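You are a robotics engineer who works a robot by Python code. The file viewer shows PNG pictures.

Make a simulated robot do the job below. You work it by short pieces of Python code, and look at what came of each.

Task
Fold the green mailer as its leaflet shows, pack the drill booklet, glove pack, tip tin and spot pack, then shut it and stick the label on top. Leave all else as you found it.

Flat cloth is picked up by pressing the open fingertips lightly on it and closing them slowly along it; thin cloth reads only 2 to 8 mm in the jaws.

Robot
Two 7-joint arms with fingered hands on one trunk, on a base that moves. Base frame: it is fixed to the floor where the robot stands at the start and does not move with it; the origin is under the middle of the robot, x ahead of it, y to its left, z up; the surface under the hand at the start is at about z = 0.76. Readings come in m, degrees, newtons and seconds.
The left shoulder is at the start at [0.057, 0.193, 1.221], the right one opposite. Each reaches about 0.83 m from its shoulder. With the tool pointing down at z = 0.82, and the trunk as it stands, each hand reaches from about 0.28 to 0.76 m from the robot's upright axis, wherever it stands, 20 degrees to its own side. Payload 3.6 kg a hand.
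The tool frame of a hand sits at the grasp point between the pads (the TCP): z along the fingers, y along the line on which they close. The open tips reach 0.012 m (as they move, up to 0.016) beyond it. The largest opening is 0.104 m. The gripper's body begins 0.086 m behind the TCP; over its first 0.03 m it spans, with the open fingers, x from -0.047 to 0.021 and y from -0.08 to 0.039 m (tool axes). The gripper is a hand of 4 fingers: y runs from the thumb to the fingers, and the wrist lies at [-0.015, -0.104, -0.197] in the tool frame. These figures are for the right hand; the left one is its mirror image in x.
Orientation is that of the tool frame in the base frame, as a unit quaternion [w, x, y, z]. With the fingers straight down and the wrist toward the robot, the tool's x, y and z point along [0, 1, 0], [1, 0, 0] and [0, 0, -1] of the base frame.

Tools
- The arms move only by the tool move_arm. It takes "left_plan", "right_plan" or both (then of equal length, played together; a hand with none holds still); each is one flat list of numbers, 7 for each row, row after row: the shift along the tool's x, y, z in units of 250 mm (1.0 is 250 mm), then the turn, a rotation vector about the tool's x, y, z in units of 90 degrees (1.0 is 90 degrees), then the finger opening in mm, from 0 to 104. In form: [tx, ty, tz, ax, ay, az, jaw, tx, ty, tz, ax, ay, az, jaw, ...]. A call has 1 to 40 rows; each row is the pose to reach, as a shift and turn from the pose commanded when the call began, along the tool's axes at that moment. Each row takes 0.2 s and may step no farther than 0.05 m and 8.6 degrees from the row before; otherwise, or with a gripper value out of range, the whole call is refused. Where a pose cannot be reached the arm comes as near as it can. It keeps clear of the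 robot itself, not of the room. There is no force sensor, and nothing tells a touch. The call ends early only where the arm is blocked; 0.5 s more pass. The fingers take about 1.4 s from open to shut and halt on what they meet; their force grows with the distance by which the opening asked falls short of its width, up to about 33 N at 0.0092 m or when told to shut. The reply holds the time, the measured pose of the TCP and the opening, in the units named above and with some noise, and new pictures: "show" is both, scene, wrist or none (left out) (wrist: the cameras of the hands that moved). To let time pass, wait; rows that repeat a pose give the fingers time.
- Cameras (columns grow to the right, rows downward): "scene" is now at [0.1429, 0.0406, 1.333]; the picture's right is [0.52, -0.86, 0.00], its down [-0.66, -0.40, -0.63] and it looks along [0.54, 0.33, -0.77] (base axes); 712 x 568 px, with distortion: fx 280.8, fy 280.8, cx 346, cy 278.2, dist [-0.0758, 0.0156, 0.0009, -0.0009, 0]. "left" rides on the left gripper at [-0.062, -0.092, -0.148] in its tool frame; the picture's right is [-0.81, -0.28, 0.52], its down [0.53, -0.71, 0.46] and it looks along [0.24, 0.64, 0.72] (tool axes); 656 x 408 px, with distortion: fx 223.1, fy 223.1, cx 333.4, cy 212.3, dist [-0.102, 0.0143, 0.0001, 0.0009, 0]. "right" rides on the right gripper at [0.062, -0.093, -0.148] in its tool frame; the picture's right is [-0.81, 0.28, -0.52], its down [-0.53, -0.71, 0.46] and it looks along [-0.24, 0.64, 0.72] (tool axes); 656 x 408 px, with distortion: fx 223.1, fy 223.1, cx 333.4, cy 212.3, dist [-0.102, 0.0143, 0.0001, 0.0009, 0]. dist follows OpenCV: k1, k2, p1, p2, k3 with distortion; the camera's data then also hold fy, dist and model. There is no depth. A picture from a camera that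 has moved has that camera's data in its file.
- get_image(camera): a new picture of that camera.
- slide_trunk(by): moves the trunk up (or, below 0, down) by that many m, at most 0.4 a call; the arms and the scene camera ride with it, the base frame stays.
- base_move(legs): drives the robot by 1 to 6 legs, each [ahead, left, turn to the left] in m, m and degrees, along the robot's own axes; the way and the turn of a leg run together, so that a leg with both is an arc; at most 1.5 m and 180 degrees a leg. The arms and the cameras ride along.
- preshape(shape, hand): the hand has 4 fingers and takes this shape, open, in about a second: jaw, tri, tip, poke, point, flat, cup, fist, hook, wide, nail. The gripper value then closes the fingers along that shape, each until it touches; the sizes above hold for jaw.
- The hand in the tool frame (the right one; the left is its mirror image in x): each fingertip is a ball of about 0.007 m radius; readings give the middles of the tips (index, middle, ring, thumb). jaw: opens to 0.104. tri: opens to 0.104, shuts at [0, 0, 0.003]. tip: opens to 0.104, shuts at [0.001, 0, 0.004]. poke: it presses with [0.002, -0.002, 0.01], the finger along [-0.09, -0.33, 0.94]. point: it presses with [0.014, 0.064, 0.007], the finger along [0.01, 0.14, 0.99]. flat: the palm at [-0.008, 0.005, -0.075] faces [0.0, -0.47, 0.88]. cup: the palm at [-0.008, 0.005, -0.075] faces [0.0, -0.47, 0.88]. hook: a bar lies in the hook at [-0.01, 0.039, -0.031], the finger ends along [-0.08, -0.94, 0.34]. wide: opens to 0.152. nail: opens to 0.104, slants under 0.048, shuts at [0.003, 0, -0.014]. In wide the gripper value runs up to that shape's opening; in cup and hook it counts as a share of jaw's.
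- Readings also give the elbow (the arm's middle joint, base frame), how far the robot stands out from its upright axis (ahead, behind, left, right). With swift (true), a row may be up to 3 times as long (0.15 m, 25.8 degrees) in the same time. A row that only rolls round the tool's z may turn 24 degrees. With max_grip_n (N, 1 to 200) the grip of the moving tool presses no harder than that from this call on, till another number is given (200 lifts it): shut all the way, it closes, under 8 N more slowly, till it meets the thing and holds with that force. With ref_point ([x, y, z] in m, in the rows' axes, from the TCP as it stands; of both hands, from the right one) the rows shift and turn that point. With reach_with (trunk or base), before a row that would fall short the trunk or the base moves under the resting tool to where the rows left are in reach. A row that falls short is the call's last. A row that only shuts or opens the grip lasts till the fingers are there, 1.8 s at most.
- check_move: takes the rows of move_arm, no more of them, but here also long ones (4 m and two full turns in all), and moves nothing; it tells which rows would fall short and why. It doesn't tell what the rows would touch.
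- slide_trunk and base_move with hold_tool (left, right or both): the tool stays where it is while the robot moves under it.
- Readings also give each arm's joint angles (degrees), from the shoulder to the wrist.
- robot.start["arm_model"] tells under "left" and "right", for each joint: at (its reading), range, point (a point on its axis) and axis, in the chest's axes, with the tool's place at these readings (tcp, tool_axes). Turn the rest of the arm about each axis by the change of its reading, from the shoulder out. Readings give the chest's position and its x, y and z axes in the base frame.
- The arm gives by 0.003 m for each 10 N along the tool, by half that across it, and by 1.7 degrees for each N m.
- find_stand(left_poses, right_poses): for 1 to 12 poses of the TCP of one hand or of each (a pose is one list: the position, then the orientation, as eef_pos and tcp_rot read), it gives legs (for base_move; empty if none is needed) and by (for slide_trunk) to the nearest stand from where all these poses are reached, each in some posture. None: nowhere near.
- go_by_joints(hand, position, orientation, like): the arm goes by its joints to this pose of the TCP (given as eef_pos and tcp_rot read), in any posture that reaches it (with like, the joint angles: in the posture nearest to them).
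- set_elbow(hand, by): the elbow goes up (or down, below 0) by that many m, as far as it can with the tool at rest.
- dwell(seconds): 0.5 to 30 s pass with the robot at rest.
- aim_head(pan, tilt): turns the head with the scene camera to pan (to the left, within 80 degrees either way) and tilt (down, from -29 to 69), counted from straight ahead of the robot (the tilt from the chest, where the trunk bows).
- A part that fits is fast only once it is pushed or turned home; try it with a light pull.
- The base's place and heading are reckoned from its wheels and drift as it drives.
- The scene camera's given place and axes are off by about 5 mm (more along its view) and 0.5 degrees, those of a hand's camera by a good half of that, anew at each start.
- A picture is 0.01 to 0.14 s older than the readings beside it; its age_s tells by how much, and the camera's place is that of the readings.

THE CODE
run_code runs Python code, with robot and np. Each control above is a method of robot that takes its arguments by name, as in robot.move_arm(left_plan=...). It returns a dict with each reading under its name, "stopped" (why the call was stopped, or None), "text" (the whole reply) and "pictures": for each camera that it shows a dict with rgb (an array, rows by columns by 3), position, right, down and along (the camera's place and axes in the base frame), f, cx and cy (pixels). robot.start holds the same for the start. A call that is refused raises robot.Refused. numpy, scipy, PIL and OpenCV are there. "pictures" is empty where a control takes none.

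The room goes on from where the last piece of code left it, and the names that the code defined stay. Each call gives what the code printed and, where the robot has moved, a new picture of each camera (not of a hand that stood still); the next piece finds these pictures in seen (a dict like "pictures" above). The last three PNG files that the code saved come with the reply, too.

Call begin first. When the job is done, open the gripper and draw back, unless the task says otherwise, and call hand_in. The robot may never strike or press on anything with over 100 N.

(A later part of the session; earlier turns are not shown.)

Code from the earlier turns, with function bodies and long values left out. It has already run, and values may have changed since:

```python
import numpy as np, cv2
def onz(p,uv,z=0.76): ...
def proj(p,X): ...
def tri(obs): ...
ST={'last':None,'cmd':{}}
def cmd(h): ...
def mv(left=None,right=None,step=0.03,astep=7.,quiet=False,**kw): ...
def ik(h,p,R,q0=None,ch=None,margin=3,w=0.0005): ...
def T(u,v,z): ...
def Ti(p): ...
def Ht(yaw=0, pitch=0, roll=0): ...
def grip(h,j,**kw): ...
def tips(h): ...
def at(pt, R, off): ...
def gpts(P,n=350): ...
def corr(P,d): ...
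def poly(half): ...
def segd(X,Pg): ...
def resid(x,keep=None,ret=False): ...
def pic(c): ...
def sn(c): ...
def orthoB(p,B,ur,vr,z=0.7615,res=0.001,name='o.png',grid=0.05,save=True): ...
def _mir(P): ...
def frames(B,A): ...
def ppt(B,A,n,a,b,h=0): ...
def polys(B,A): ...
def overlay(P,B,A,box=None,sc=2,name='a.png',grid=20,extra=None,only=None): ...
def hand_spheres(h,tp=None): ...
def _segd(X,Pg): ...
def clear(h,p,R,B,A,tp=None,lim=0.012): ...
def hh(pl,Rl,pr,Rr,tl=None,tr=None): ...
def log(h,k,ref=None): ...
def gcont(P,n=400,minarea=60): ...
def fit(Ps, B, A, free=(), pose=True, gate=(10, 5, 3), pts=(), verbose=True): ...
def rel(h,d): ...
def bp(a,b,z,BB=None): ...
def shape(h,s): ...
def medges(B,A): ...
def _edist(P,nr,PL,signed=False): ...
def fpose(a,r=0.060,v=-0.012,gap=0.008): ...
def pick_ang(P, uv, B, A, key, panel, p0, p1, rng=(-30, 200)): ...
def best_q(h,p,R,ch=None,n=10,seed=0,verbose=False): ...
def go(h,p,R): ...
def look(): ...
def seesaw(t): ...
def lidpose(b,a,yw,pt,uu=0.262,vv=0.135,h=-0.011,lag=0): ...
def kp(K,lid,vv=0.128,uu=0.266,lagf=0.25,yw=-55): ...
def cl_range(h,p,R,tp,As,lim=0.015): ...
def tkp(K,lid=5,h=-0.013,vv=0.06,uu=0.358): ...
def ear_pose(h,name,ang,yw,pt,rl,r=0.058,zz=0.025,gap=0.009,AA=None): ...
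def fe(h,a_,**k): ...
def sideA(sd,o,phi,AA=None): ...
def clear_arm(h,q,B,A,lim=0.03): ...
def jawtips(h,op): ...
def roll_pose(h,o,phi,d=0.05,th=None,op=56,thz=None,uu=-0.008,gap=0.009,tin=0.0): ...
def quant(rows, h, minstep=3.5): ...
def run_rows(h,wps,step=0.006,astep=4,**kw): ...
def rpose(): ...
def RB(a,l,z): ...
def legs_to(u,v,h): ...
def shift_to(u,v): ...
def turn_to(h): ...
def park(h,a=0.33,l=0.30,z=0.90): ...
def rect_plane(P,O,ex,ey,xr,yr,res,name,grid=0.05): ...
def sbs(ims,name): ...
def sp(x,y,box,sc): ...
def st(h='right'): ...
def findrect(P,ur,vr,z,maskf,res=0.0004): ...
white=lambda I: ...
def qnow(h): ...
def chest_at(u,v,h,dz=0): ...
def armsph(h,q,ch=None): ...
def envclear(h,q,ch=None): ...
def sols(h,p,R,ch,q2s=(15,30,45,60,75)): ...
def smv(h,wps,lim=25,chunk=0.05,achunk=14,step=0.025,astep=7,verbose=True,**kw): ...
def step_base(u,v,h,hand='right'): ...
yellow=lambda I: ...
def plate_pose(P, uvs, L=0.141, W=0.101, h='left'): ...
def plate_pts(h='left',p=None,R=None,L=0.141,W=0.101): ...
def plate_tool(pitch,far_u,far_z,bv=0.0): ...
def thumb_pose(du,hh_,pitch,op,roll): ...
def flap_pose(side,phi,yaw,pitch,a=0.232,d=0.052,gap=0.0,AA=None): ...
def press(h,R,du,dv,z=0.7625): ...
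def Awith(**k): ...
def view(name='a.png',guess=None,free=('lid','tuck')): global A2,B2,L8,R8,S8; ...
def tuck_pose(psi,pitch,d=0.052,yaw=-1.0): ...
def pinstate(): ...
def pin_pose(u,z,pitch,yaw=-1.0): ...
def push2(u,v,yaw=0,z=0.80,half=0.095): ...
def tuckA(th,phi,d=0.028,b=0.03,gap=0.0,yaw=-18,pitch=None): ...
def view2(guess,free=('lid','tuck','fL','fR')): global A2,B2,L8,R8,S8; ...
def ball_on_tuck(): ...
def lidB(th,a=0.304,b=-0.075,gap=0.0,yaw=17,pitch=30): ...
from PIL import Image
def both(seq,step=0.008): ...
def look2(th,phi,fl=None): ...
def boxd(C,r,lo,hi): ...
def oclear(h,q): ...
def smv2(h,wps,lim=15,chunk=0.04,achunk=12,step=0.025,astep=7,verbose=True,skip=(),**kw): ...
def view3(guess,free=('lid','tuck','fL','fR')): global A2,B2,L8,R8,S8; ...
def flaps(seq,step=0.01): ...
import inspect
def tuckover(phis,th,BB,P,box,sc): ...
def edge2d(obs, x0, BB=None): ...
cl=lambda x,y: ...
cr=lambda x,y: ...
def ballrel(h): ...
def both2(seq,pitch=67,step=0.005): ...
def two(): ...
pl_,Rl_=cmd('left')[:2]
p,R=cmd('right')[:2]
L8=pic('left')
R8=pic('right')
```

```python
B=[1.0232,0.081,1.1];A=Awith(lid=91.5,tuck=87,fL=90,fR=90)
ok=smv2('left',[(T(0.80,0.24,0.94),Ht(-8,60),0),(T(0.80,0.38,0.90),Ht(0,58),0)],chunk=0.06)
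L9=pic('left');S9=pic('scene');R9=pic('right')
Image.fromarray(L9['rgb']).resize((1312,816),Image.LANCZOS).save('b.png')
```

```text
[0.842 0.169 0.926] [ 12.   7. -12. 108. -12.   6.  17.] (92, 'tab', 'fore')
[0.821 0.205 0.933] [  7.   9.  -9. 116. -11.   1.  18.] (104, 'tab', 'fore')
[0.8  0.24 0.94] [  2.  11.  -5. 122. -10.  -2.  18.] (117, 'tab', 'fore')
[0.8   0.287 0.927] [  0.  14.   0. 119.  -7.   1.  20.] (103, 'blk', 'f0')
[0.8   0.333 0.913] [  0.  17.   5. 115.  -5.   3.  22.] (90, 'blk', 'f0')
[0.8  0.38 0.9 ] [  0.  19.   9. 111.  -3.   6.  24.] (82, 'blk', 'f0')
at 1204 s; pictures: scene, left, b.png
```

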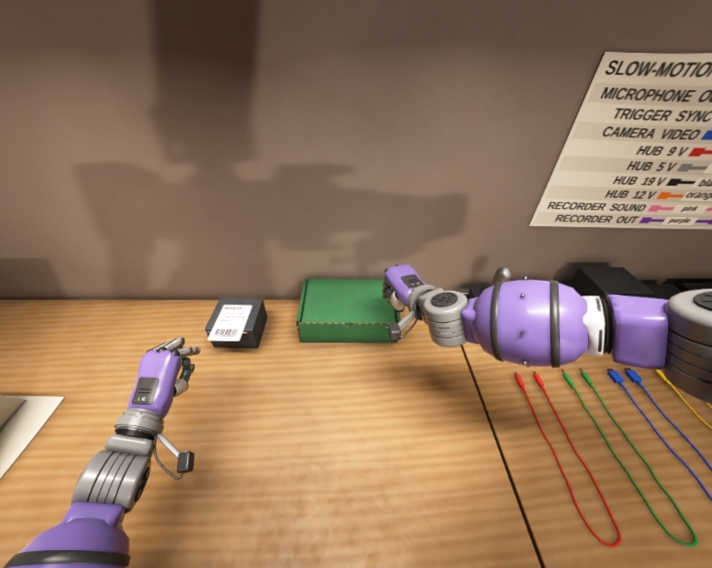

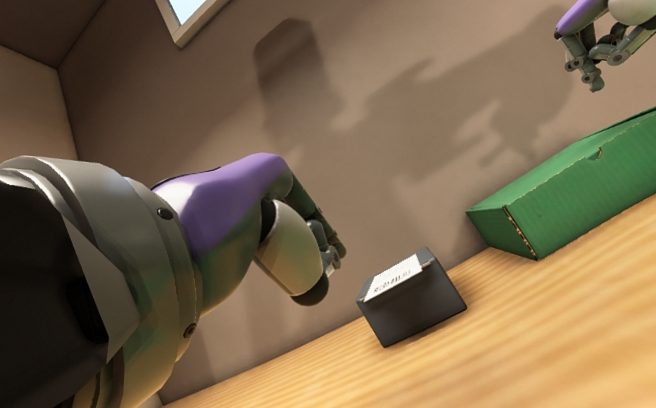

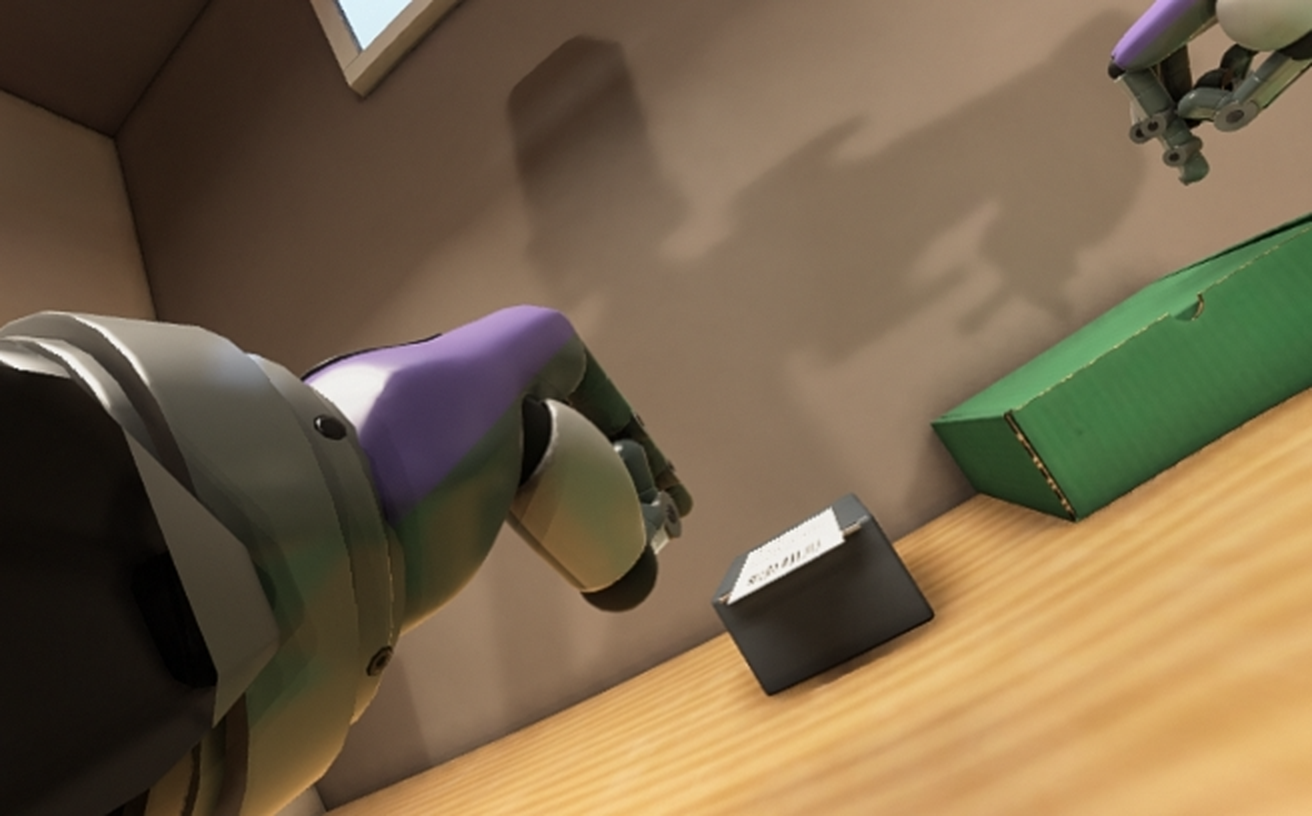

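```python
ok=smv2('left',[(T(0.88,0.40,0.93),Ht(0,45),0),(T(0.98,0.42,0.90),Ht(0,38),0)],chunk=0.06)
L10=pic('left')
Image.fromarray(L10['rgb']).resize((1312,816),Image.LANCZOS).save('b.png')
Image.fromarray(L9['rgb'][230:360,340:490]).resize((1200,1040),Image.BICUBIC).save('c.png')
```

```text
[0.84  0.39  0.915] [  7.  27.   6. 112.   0.  -9.  27.] (71, 'blk', 'f0')
[0.88 0.4  0.93] [ 17.  35.  -0. 109.   6. -21.  29.] (80, 'blk', 'f0')
[0.93  0.41  0.915] [ 29.  37.  -8.  97.  11. -21.  28.] (65, 'blk', 'f0')
[0.98 0.42 0.9 ] [ 43.  38. -18.  82.  17. -19.  25.] (49, 'blk', 'f0')
at 1208 s; pictures: scene, left, b.png, c.png
```

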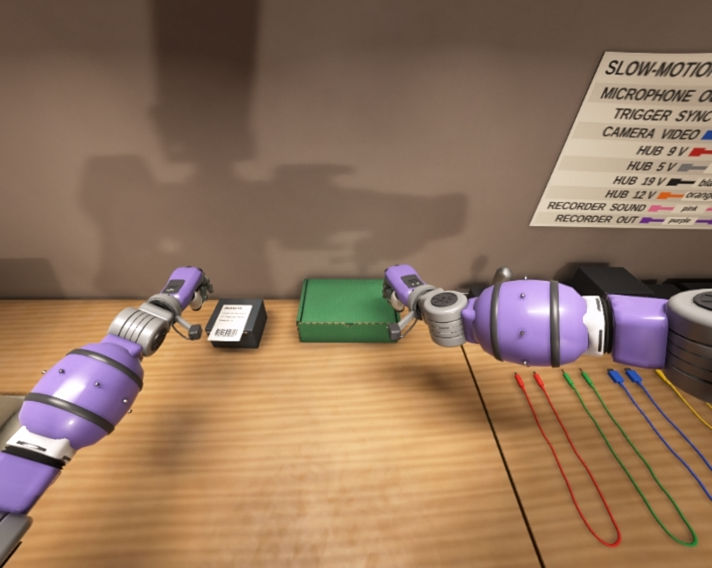

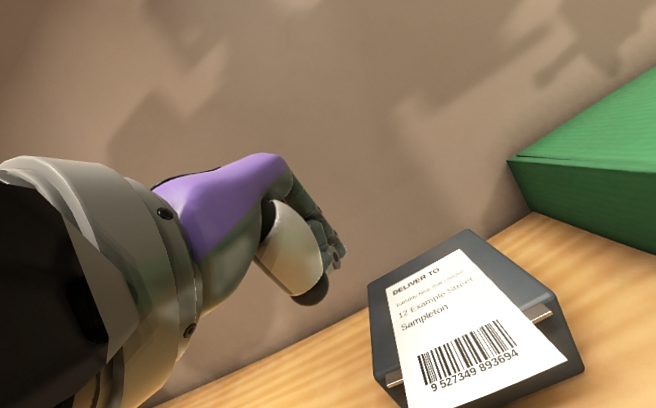

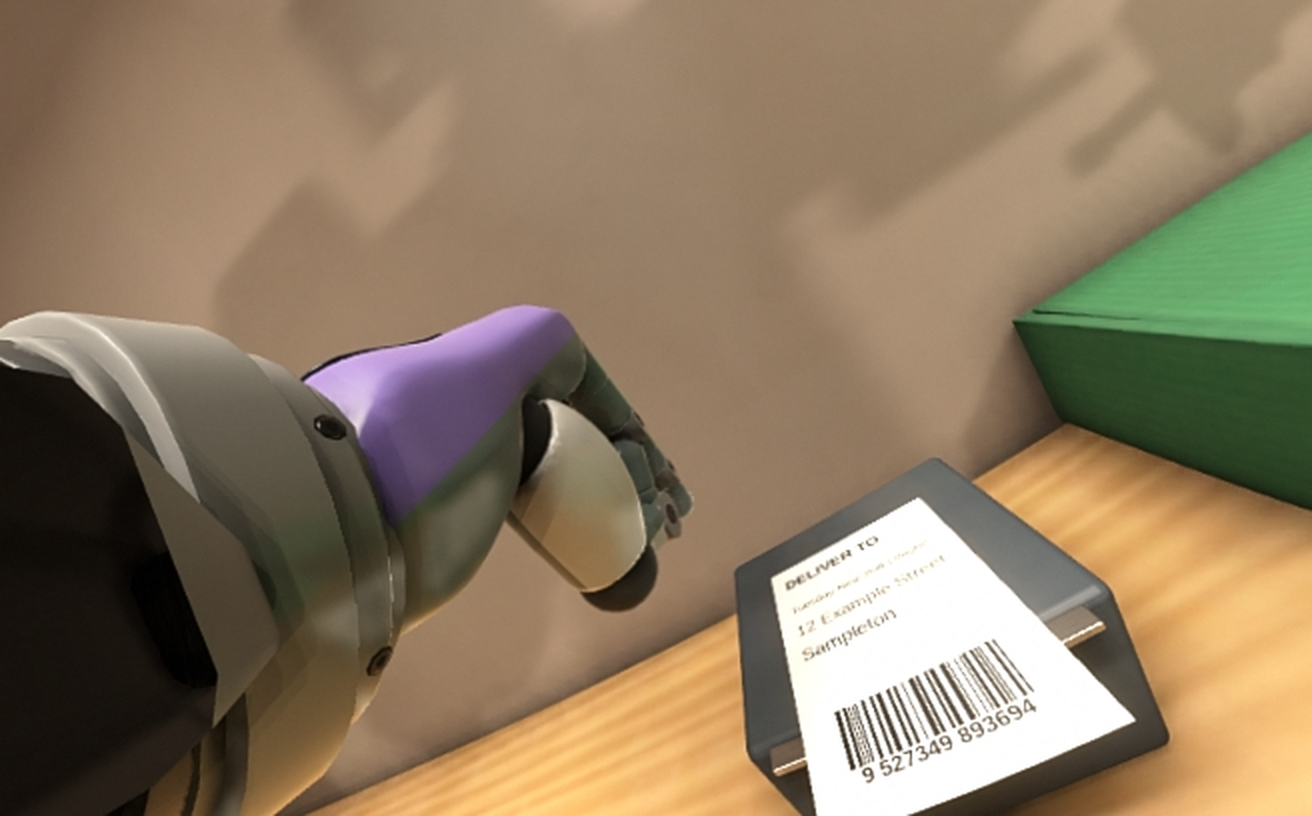

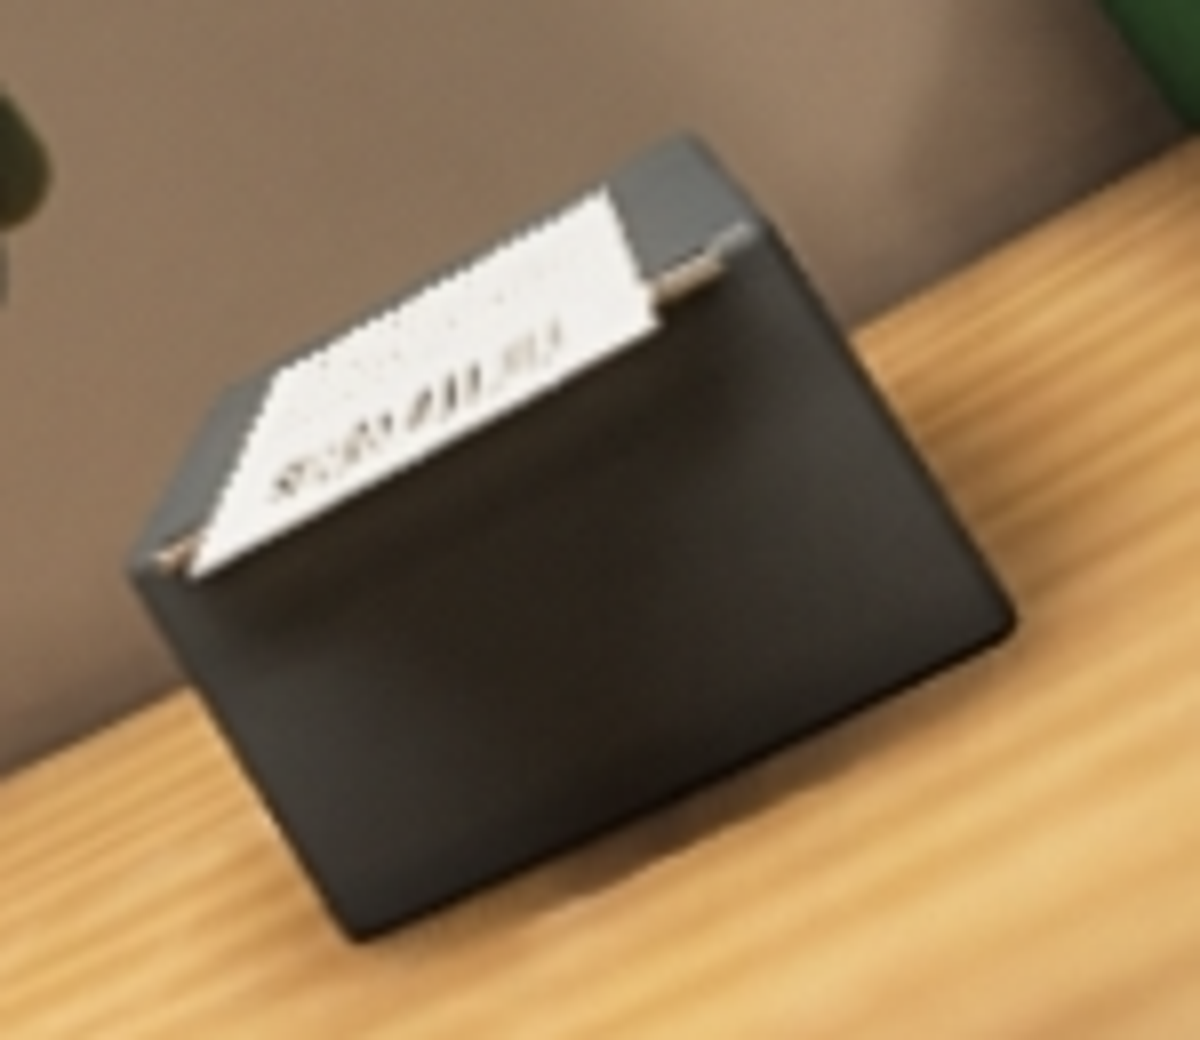

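```python
c9=lambda x,y:(340+x/8-.5,230+y/8-.5);c10=lambda x,y:(x/2-.5,y/2-.5)
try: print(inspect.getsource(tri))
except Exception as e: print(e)
def TR(obs):
    o=tri(obs)
    return o
for n,a,b in [('farL',c9(277,372),c10(771,579)),('farR',c9(605,187),c10(920,498)),('nearR',c9(662,325),c10(1136,719)),('barR',c9(722,262),c10(1102,626)),('barL',c9(160,562),c10(776,772)),('blk bottom R',c9(1018,626),c10(1168,740)),('blk top R',c9(765,220),c10(1110,590)),('blk far R',c9(688,130),c10(935,457))]:
    try: o=tri([(L9,a),(L10,b)])
    except Exception as e: o=tri([(L9,*a),(L10,*b)])
    X=o[0] if isinstance(o,tuple) else o
    print(n,np.round(Ti(X),4),o[1:] if isinstance(o,tuple) else '')
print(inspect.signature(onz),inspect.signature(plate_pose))
```

```text
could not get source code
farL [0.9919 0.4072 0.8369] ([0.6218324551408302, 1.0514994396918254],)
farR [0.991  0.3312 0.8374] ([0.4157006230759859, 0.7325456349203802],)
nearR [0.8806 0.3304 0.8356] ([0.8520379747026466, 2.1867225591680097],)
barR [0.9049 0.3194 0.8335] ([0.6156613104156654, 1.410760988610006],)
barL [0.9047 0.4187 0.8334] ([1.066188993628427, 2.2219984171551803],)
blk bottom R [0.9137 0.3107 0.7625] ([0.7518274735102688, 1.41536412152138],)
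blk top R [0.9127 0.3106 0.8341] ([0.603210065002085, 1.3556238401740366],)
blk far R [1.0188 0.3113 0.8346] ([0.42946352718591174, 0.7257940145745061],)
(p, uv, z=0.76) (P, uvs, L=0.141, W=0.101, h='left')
at 1208 s; pictures: none, as the robot has not moved
```

```python
ok=smv2('left',[(T(0.88,0.39,0.93),Ht(0,45),0),(T(0.82,0.37,0.92),Ht(0,58),0)],chunk=0.06,verbose=False)
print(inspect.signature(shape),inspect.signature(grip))
for s in ['jaw','tri']:
    r=robot.preshape(shape=s,hand='left') if False else shape(s,'left') if list(inspect.signature(shape).parameters)[0]!='h' else shape('left',s)
    print(s,'open',ST['last']['left_fingertips'])
    for j in (30,0):
        grip('left',j,max_grip_n=8);print(s,j,ST['last']['left_fingertips'])
```

```text
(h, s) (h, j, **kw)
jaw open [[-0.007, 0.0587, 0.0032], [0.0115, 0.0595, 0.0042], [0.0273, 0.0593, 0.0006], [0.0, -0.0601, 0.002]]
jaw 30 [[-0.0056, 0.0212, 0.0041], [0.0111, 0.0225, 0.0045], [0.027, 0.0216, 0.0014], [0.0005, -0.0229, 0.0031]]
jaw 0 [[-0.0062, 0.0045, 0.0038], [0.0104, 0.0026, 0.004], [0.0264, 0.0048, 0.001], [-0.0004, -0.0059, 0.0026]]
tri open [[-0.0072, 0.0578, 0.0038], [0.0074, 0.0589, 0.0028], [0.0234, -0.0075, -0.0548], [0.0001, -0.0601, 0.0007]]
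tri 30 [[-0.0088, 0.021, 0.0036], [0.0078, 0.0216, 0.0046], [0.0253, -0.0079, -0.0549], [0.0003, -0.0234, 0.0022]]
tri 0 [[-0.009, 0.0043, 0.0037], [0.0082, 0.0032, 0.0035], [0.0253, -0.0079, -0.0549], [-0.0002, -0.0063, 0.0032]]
at 1222 s; pictures: scene, left
```

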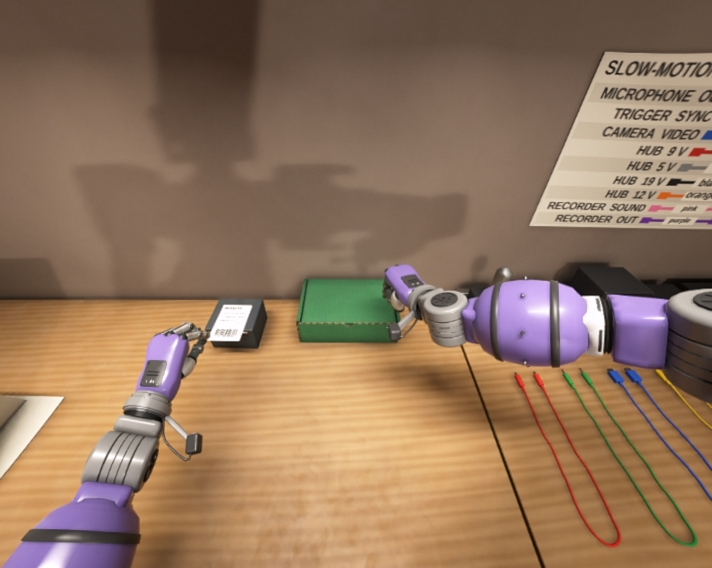

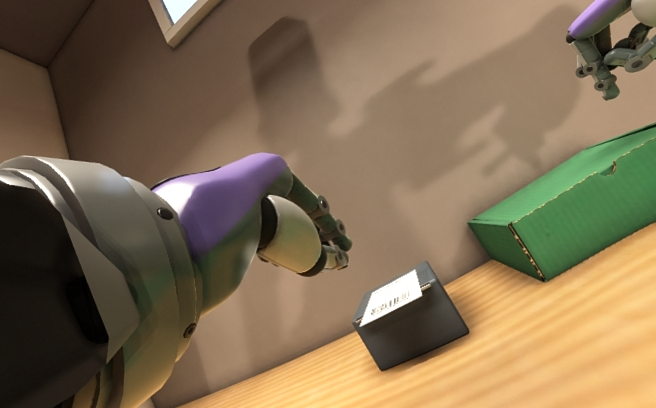

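```python
grip('left',26,max_grip_n=8)
PC=np.array([0,0,0.0035])
for pitch in (60,62,64,66):
    R=Ht(0,pitch);p=at((0.8945,0.369,0.8362),R,PC);q,e,a=ik('left',p,R);print(pitch,round(e,4),np.round(q),oclear('left',q))
Rg=Ht(0,62)
ok=smv2('left',[(at((0.83,0.369,0.86),Rg,PC),Rg,26),(at((0.85,0.369,0.8365),Rg,PC),Rg,26)],chunk=0.04,skip=('blk',))
ok=smv2('right',[(T(0.96,0.10,0.915),Ht(40,42),0)],chunk=0.05)
L9=pic('left');R9=pic('right')
print(tips('left'))
Image.fromarray(L9['rgb'][170:370,270:490]).resize((1100,1000),Image.BICUBIC).save('c.png')
```

```text
60 0.0 [20. 14.  3. 82. -6. 18. 20.] {'blk': ('th', -8), 'dev': ('cam', 542), 'tab': ('fore', 37), 'wall': ('f1', 192)}
62 0.0 [20. 13.  4. 80. -6. 21. 20.] {'blk': ('th', -8), 'dev': ('cam', 542), 'tab': ('fore', 29), 'wall': ('f1', 193)}
64 0.0 [21. 13.  4. 78. -6. 25. 19.] {'blk': ('th', -8), 'dev': ('cam', 542), 'tab': ('fore', 21), 'wall': ('f1', 194)}
66 0.0 [21. 12.  5. 76. -5. 29. 18.] {'blk': ('th', -8), 'dev': ('cam', 542), 'tab': ('fore', 14), 'wall': ('f1', 194)}
[0.823 0.37  0.891] [  5.  16.   7. 105.  -5.   9.  22.] (86, 'tab', 'fore')
[0.827 0.369 0.862] [ 7. 14.  7. 97. -6. 18. 21.] (53, 'tab', 'fore')
[0.847 0.369 0.838] [12. 13.  6. 88. -6. 22. 20.] (29, 'tab', 'fore')
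[0.965 0.028 0.91 ] [  95.   38. -105.   92.  -18.  -34.  106.] (119, 'wall', 'f2p')
[0.962 0.064 0.913] [ 90.  35. -99.  88. -29. -26. 110.] (121, 'wall', 'f2p')
[0.96  0.1   0.915] [ 85.  32. -92.  83. -45. -18. 117.] (124, 'wall', 'f2p')
[[0.8585 0.3571 0.8532]
 [0.8589 0.3746 0.8533]
 [0.7939 0.3907 0.857 ]
 [0.8384 0.366  0.8173]]
at 1228 s; pictures: scene, right, left, c.png
```

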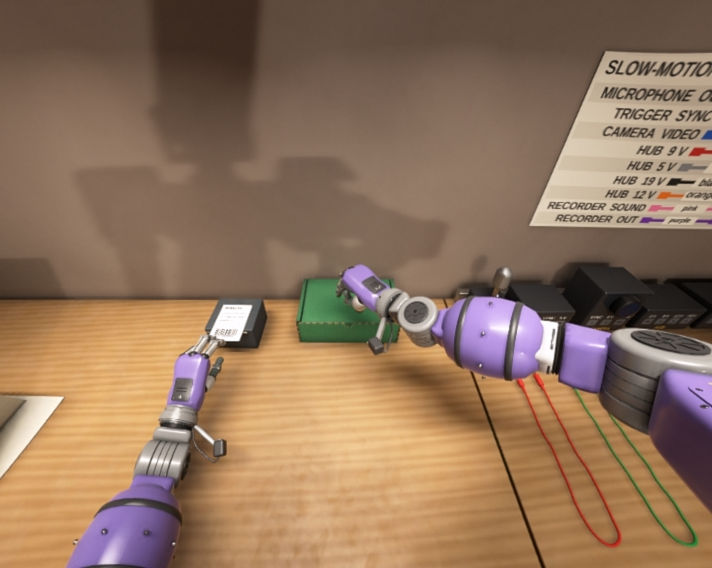

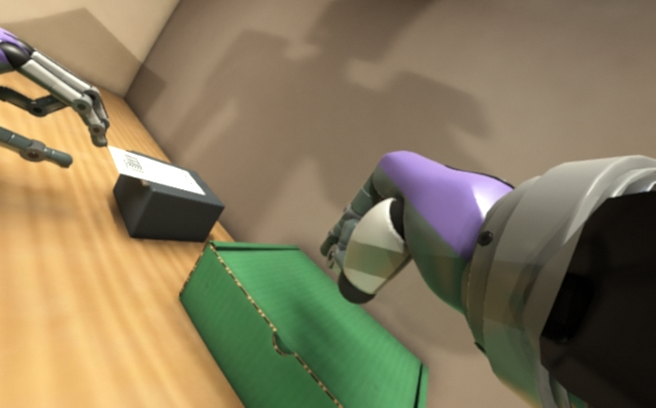

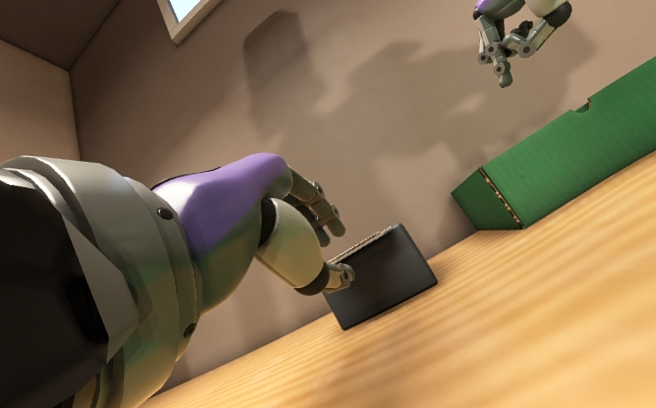

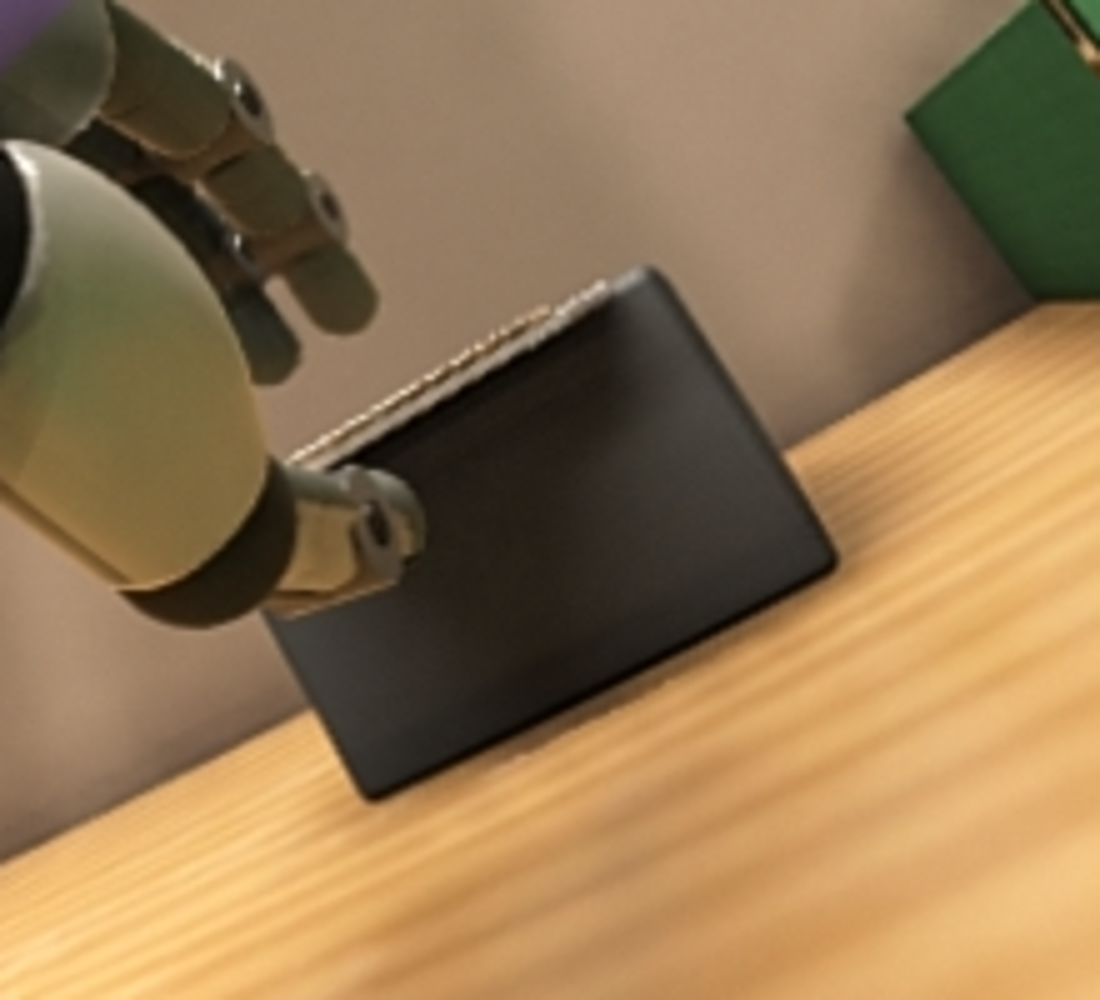

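```python
for z in (0.834,0.836,0.838):
    print(z,[np.round(np.ravel(proj(L9,T(0.880,v,z))),1) for v in (0.3305,0.407)])
print('seen',(270+550/5-.5,170+308/5-.5))
r=mv(left=[(at((0.875,0.371,0.8375),Rg,PC),Rg,26),(at((0.8945,0.371,0.8375),Rg,PC),Rg,26)],step=0.012)
print(tips('left'))
L9=pic('left');R9=pic('right')
sbs([Image.fromarray(L9['rgb'][180:340,280:440]).resize((800,800),Image.BICUBIC),Image.fromarray(R9['rgb'][100:220,70:190]).resize((800,800),Image.BICUBIC)],'c.png')
```

```text
0.834 [array([379.1, 231.8]), array([315.3, 270. ])]
0.836 [array([378., 230.]), array([314.4, 268.2])]
0.838 [array([376.9, 228.2]), array([313.5, 266.5])]
seen (379.5, 231.1)
left p [0.7087 0.6542 0.8404] err mm [-0.9 -0.5  1.3] 0.2deg open 0.0271 J [20.0, 13.6, 4.0, 80.8, -6.1, 21.0, 19.9] t 1229.4
[[0.903  0.3622 0.8563]
 [0.9035 0.3797 0.8564]
 [0.8385 0.3958 0.8601]
 [0.883  0.3711 0.8204]]
at 1229 s; pictures: scene, left, c.png
```

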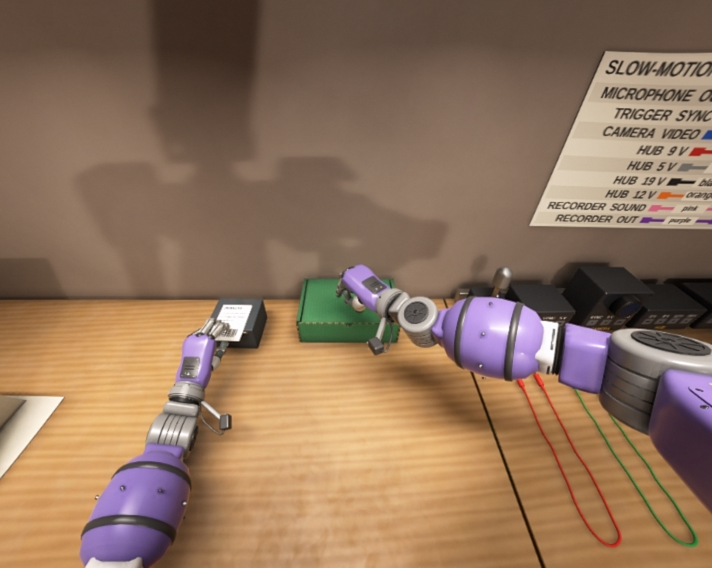

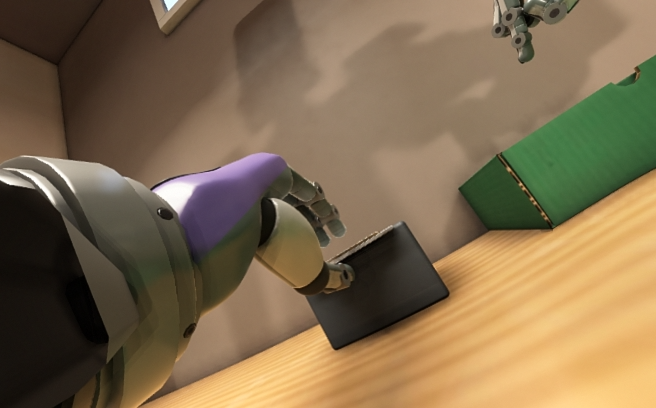

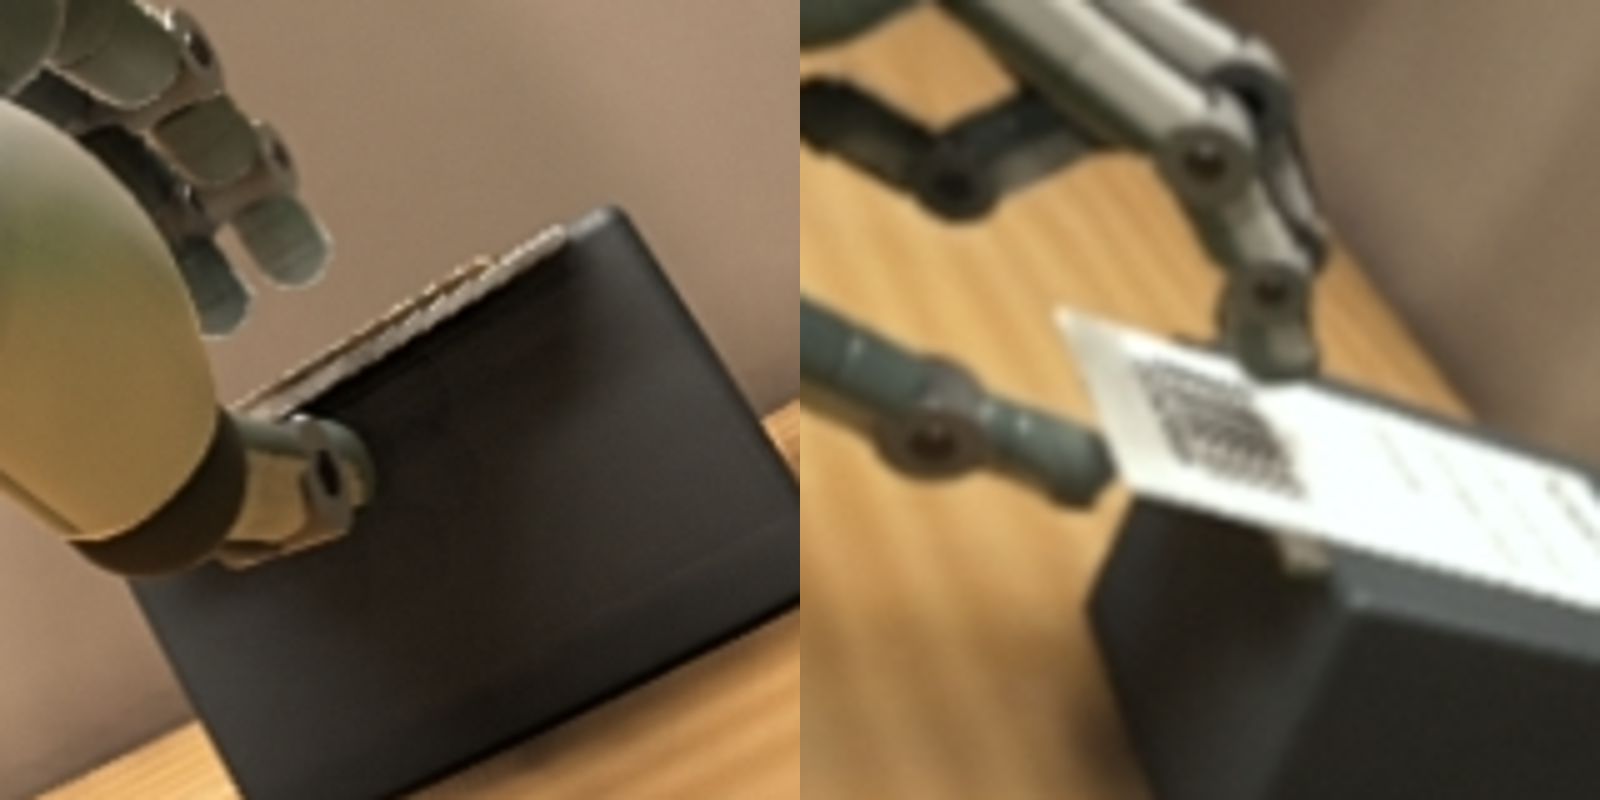

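```python
pg=at((0.8962,0.370,0.835),Rg,PC)
r=mv(left=[(pg,Rg,26),(pg,Rg,12)],step=0.012)
print(tips('left'))
grip('left',0,max_grip_n=8)
print(tips('left'),ST['last']['left_fingertips']);st('left')
L9=pic('left');R9=pic('right')
sbs([Image.fromarray(L9['rgb'][180:340,280:440]).resize((800,800),Image.BICUBIC),Image.fromarray(R9['rgb'][100:250,70:220]).resize((800,800),Image.BICUBIC)],'c.png')
```

```text
left p [0.7108 0.6516 0.8362] err mm [-0.8 -2.8 -0.4] 0.2deg open 0.0149 J [20.5, 13.3, 3.9, 79.8, -6.2, 21.5, 19.7] t 1230.8
[[0.8989 0.3593 0.8436]
 [0.8971 0.3775 0.8429]
 [0.8374 0.392  0.858 ]
 [0.8879 0.3663 0.8299]]
[[0.8986 0.359  0.8407]
 [0.9002 0.3764 0.8445]
 [0.8402 0.3916 0.856 ]
 [0.8881 0.3674 0.824 ]] [[-0.0086, 0.007, 0.0044], [0.0088, 0.0111, 0.004], [0.0241, -0.007, -0.0543], [-0.0003, -0.0127, 0.003]]
op 0.0077 err [-1.7 -2.4 -0. ] tipz [0.8407 0.8445 0.856  0.824 ] y [ 0.007   0.0111 -0.007  -0.0127] z [ 0.0044  0.004  -0.0543  0.003 ]
at 1232 s; pictures: scene, left, c.png
```

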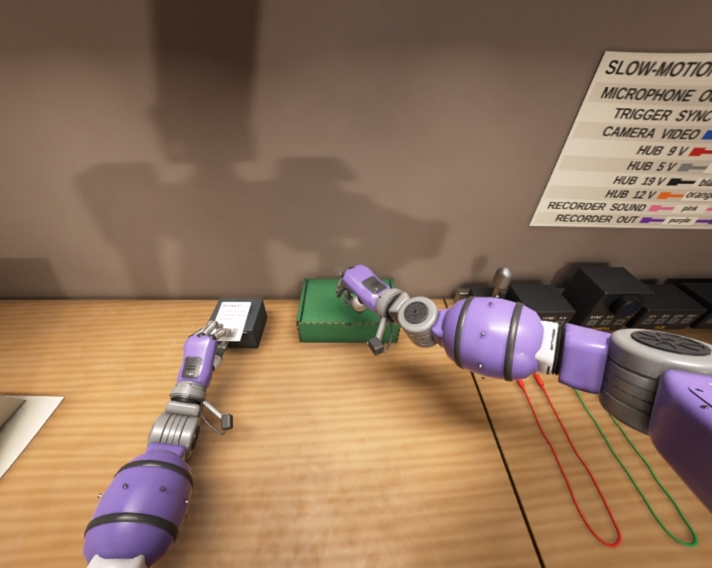

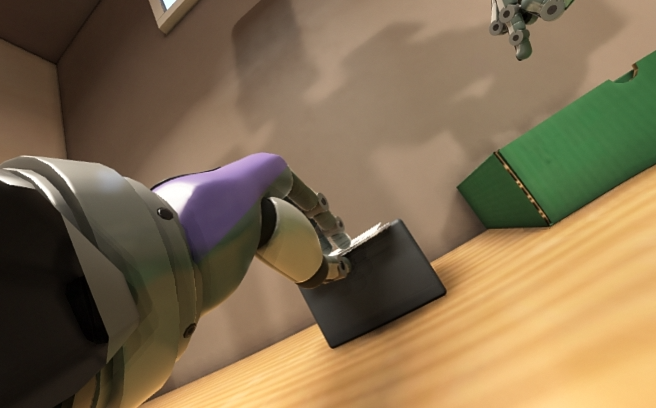

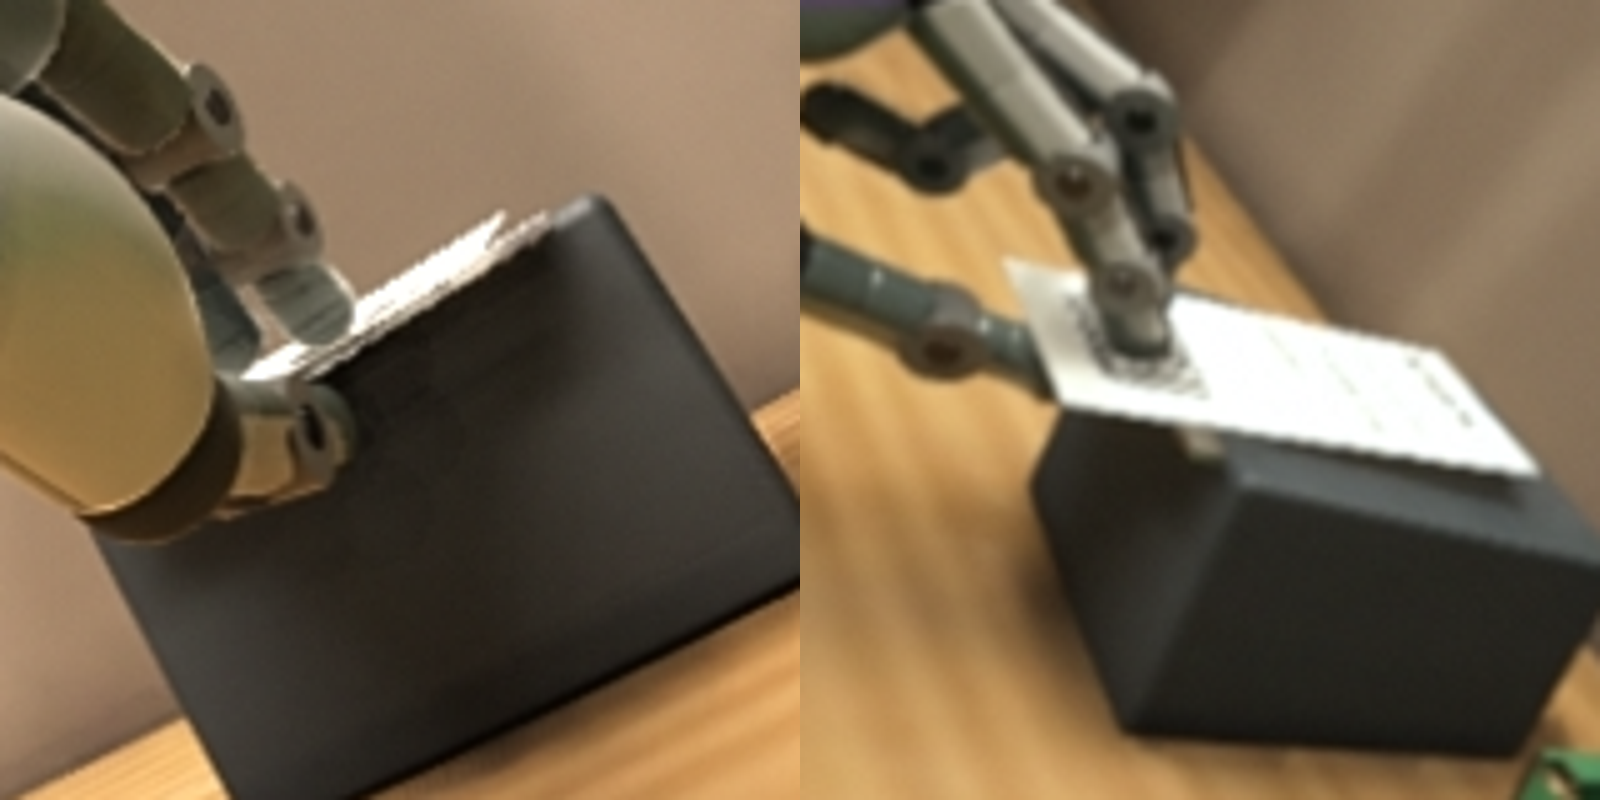

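```python
r=mv(left=[(pg,Rg,0)]*1,step=0.012)
robot.dwell(seconds=1.0)
r=mv(left=[(pg+np.array([0,0,0.003]),Rg,0),(pg+np.array([0,0,0.007]),Rg,0)],step=0.003)
print(tips('left'),ST['last']['left_fingertips']);st('left')
def lab2(bl=(280,180,440,340),br=(70,100,220,250)):
    global L9,R9
    L9=pic('left');R9=pic('right')
    sbs([Image.fromarray(L9['rgb'][bl[1]:bl[3],bl[0]:bl[2]]).resize((800,800),Image.BICUBIC),Image.fromarray(R9['rgb'][br[1]:br[3],br[0]:br[2]]).resize((800,800),Image.BICUBIC)],'c.png')
lab2()
```

```text
left p [0.7108 0.6516 0.8367] err mm [-0.8 -2.8  0.1] 0.2deg open 0.0065 J [20.5, 13.3, 4.0, 79.7, -6.2, 21.6, 19.7] t 1232.4
left p [0.711  0.6525 0.8433] err mm [-0.6 -1.9 -0.3] 0.3deg open 0.0053 J [20.1, 13.5, 4.0, 81.4, -6.1, 20.2, 19.9] t 1234.2
[[0.8978 0.359  0.8468]
 [0.897  0.3781 0.8487]
 [0.8311 0.393  0.8693]
 [0.89   0.3687 0.8353]] [[-0.0094, 0.0058, 0.0035], [0.0097, 0.0072, 0.002], [0.0249, -0.0055, -0.0658], [0.0003, -0.008, 0.002]]
op 0.0053 err [-1.2 -1.6 -0.3] tipz [0.8468 0.8487 0.8693 0.8353] y [ 0.0058  0.0072 -0.0055 -0.008 ] z [ 0.0035  0.002  -0.0658  0.002 ]
at 1234 s; pictures: scene, left, c.png
```

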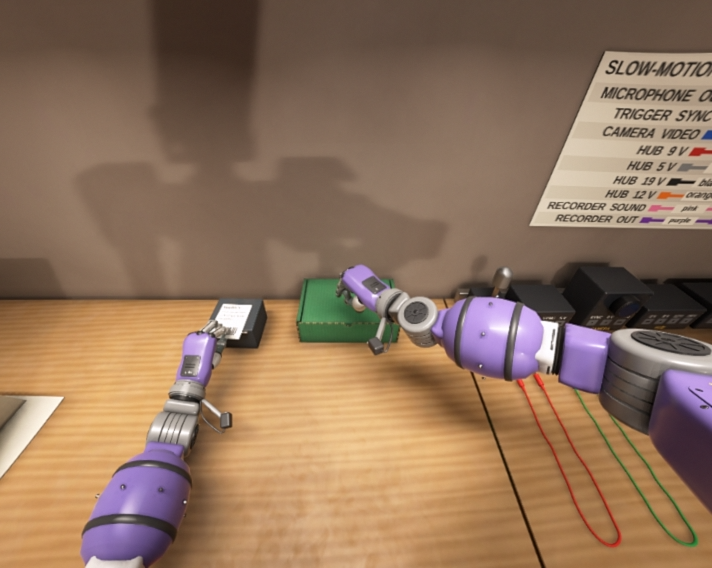

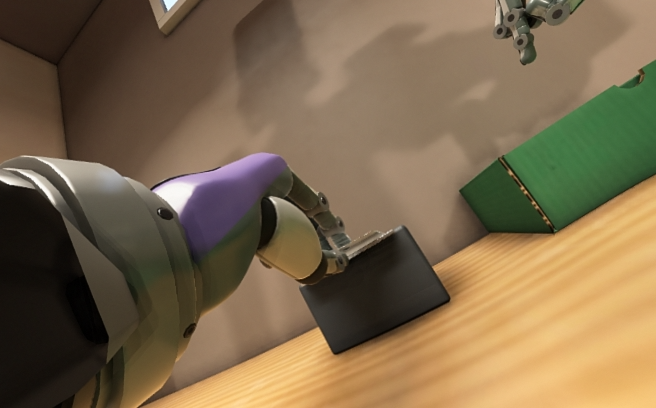

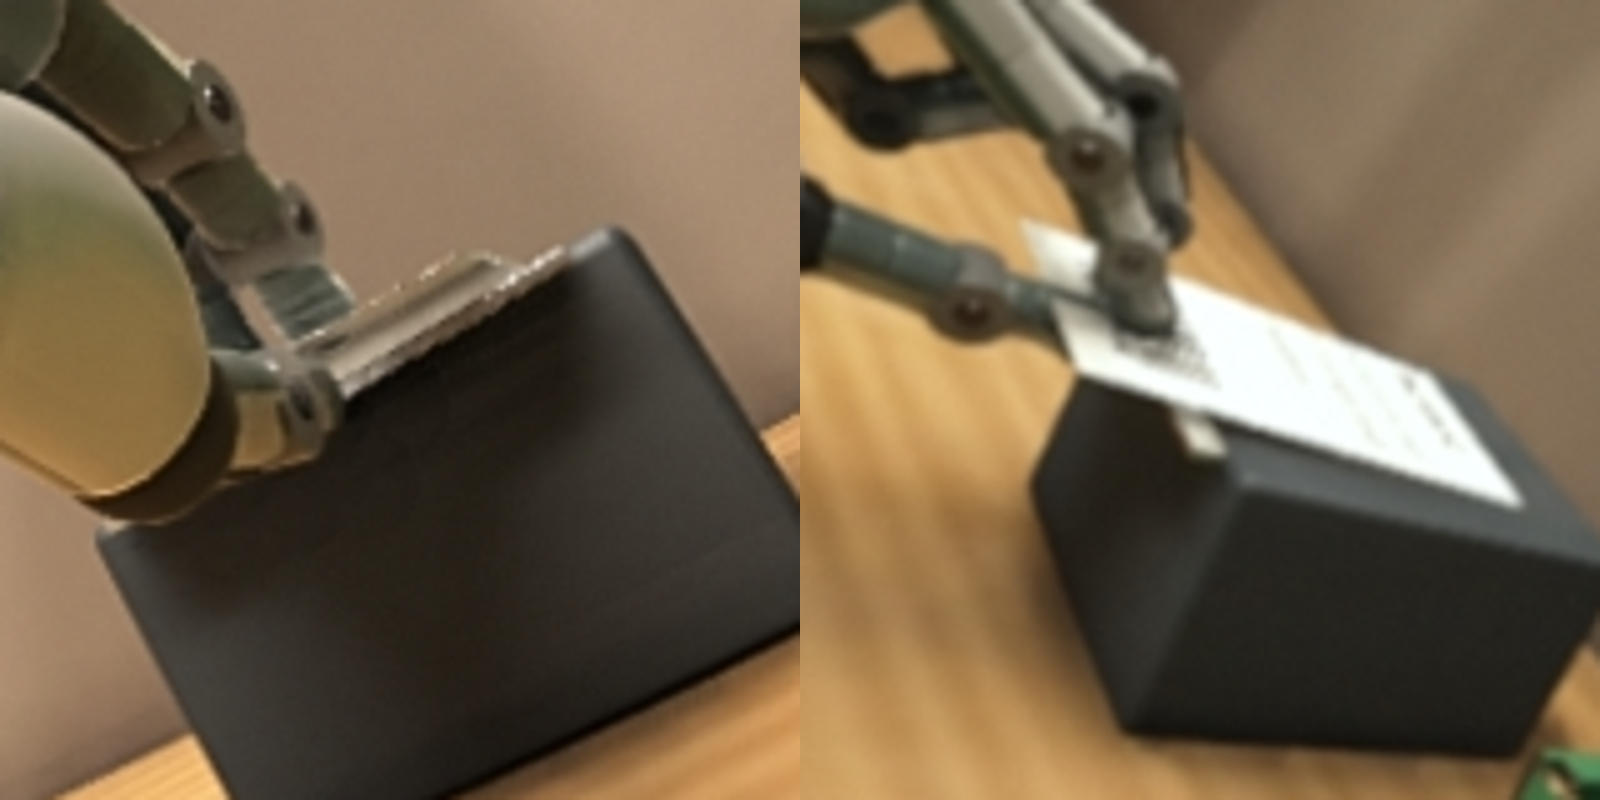

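```python
w=[]
for z,pitch in [(0.848,64),(0.856,67),(0.866,70),(0.876,72)]:
    R=Ht(0,pitch);p=at((0.8962,0.370,z),R,PC);q,e,a=ik('left',p,R);print(z,pitch,oclear('left',q)['tab']);w.append((p,R,0))
r=mv(left=w,step=0.005,astep=2)
print(tips('left'),ST['last']['left_fingertips']);st('left')
lab2((280,180,440,340),(70,70,220,220))
```

```text
0.848 64 ('fore', 33)
0.856 67 ('fore', 29)
0.866 70 ('fore', 28)
0.876 72 ('fore', 30)
left p [0.7115 0.6529 0.8775] err mm [ 0.2 -1.4  0.4] 0.2deg open 0.0046 J [21.2, 11.2, 6.3, 79.6, -5.5, 30.7, 17.9] t 1236.2
[[0.8971 0.3599 0.8814]
 [0.8968 0.3764 0.8823]
 [0.8288 0.3939 0.8943]
 [0.8916 0.369  0.8699]] [[-0.0087, 0.0051, 0.0031], [0.0078, 0.0059, 0.0026], [0.0252, -0.0037, -0.0658], [0.0004, -0.0075, 0.0014]]
op 0.0046 err [-0.3 -1.4  0.4] tipz [0.8814 0.8823 0.8943 0.8699] y [ 0.0051  0.0059 -0.0037 -0.0075] z [ 0.0031  0.0026 -0.0658  0.0014]
at 1236 s; pictures: scene, left, c.png
```

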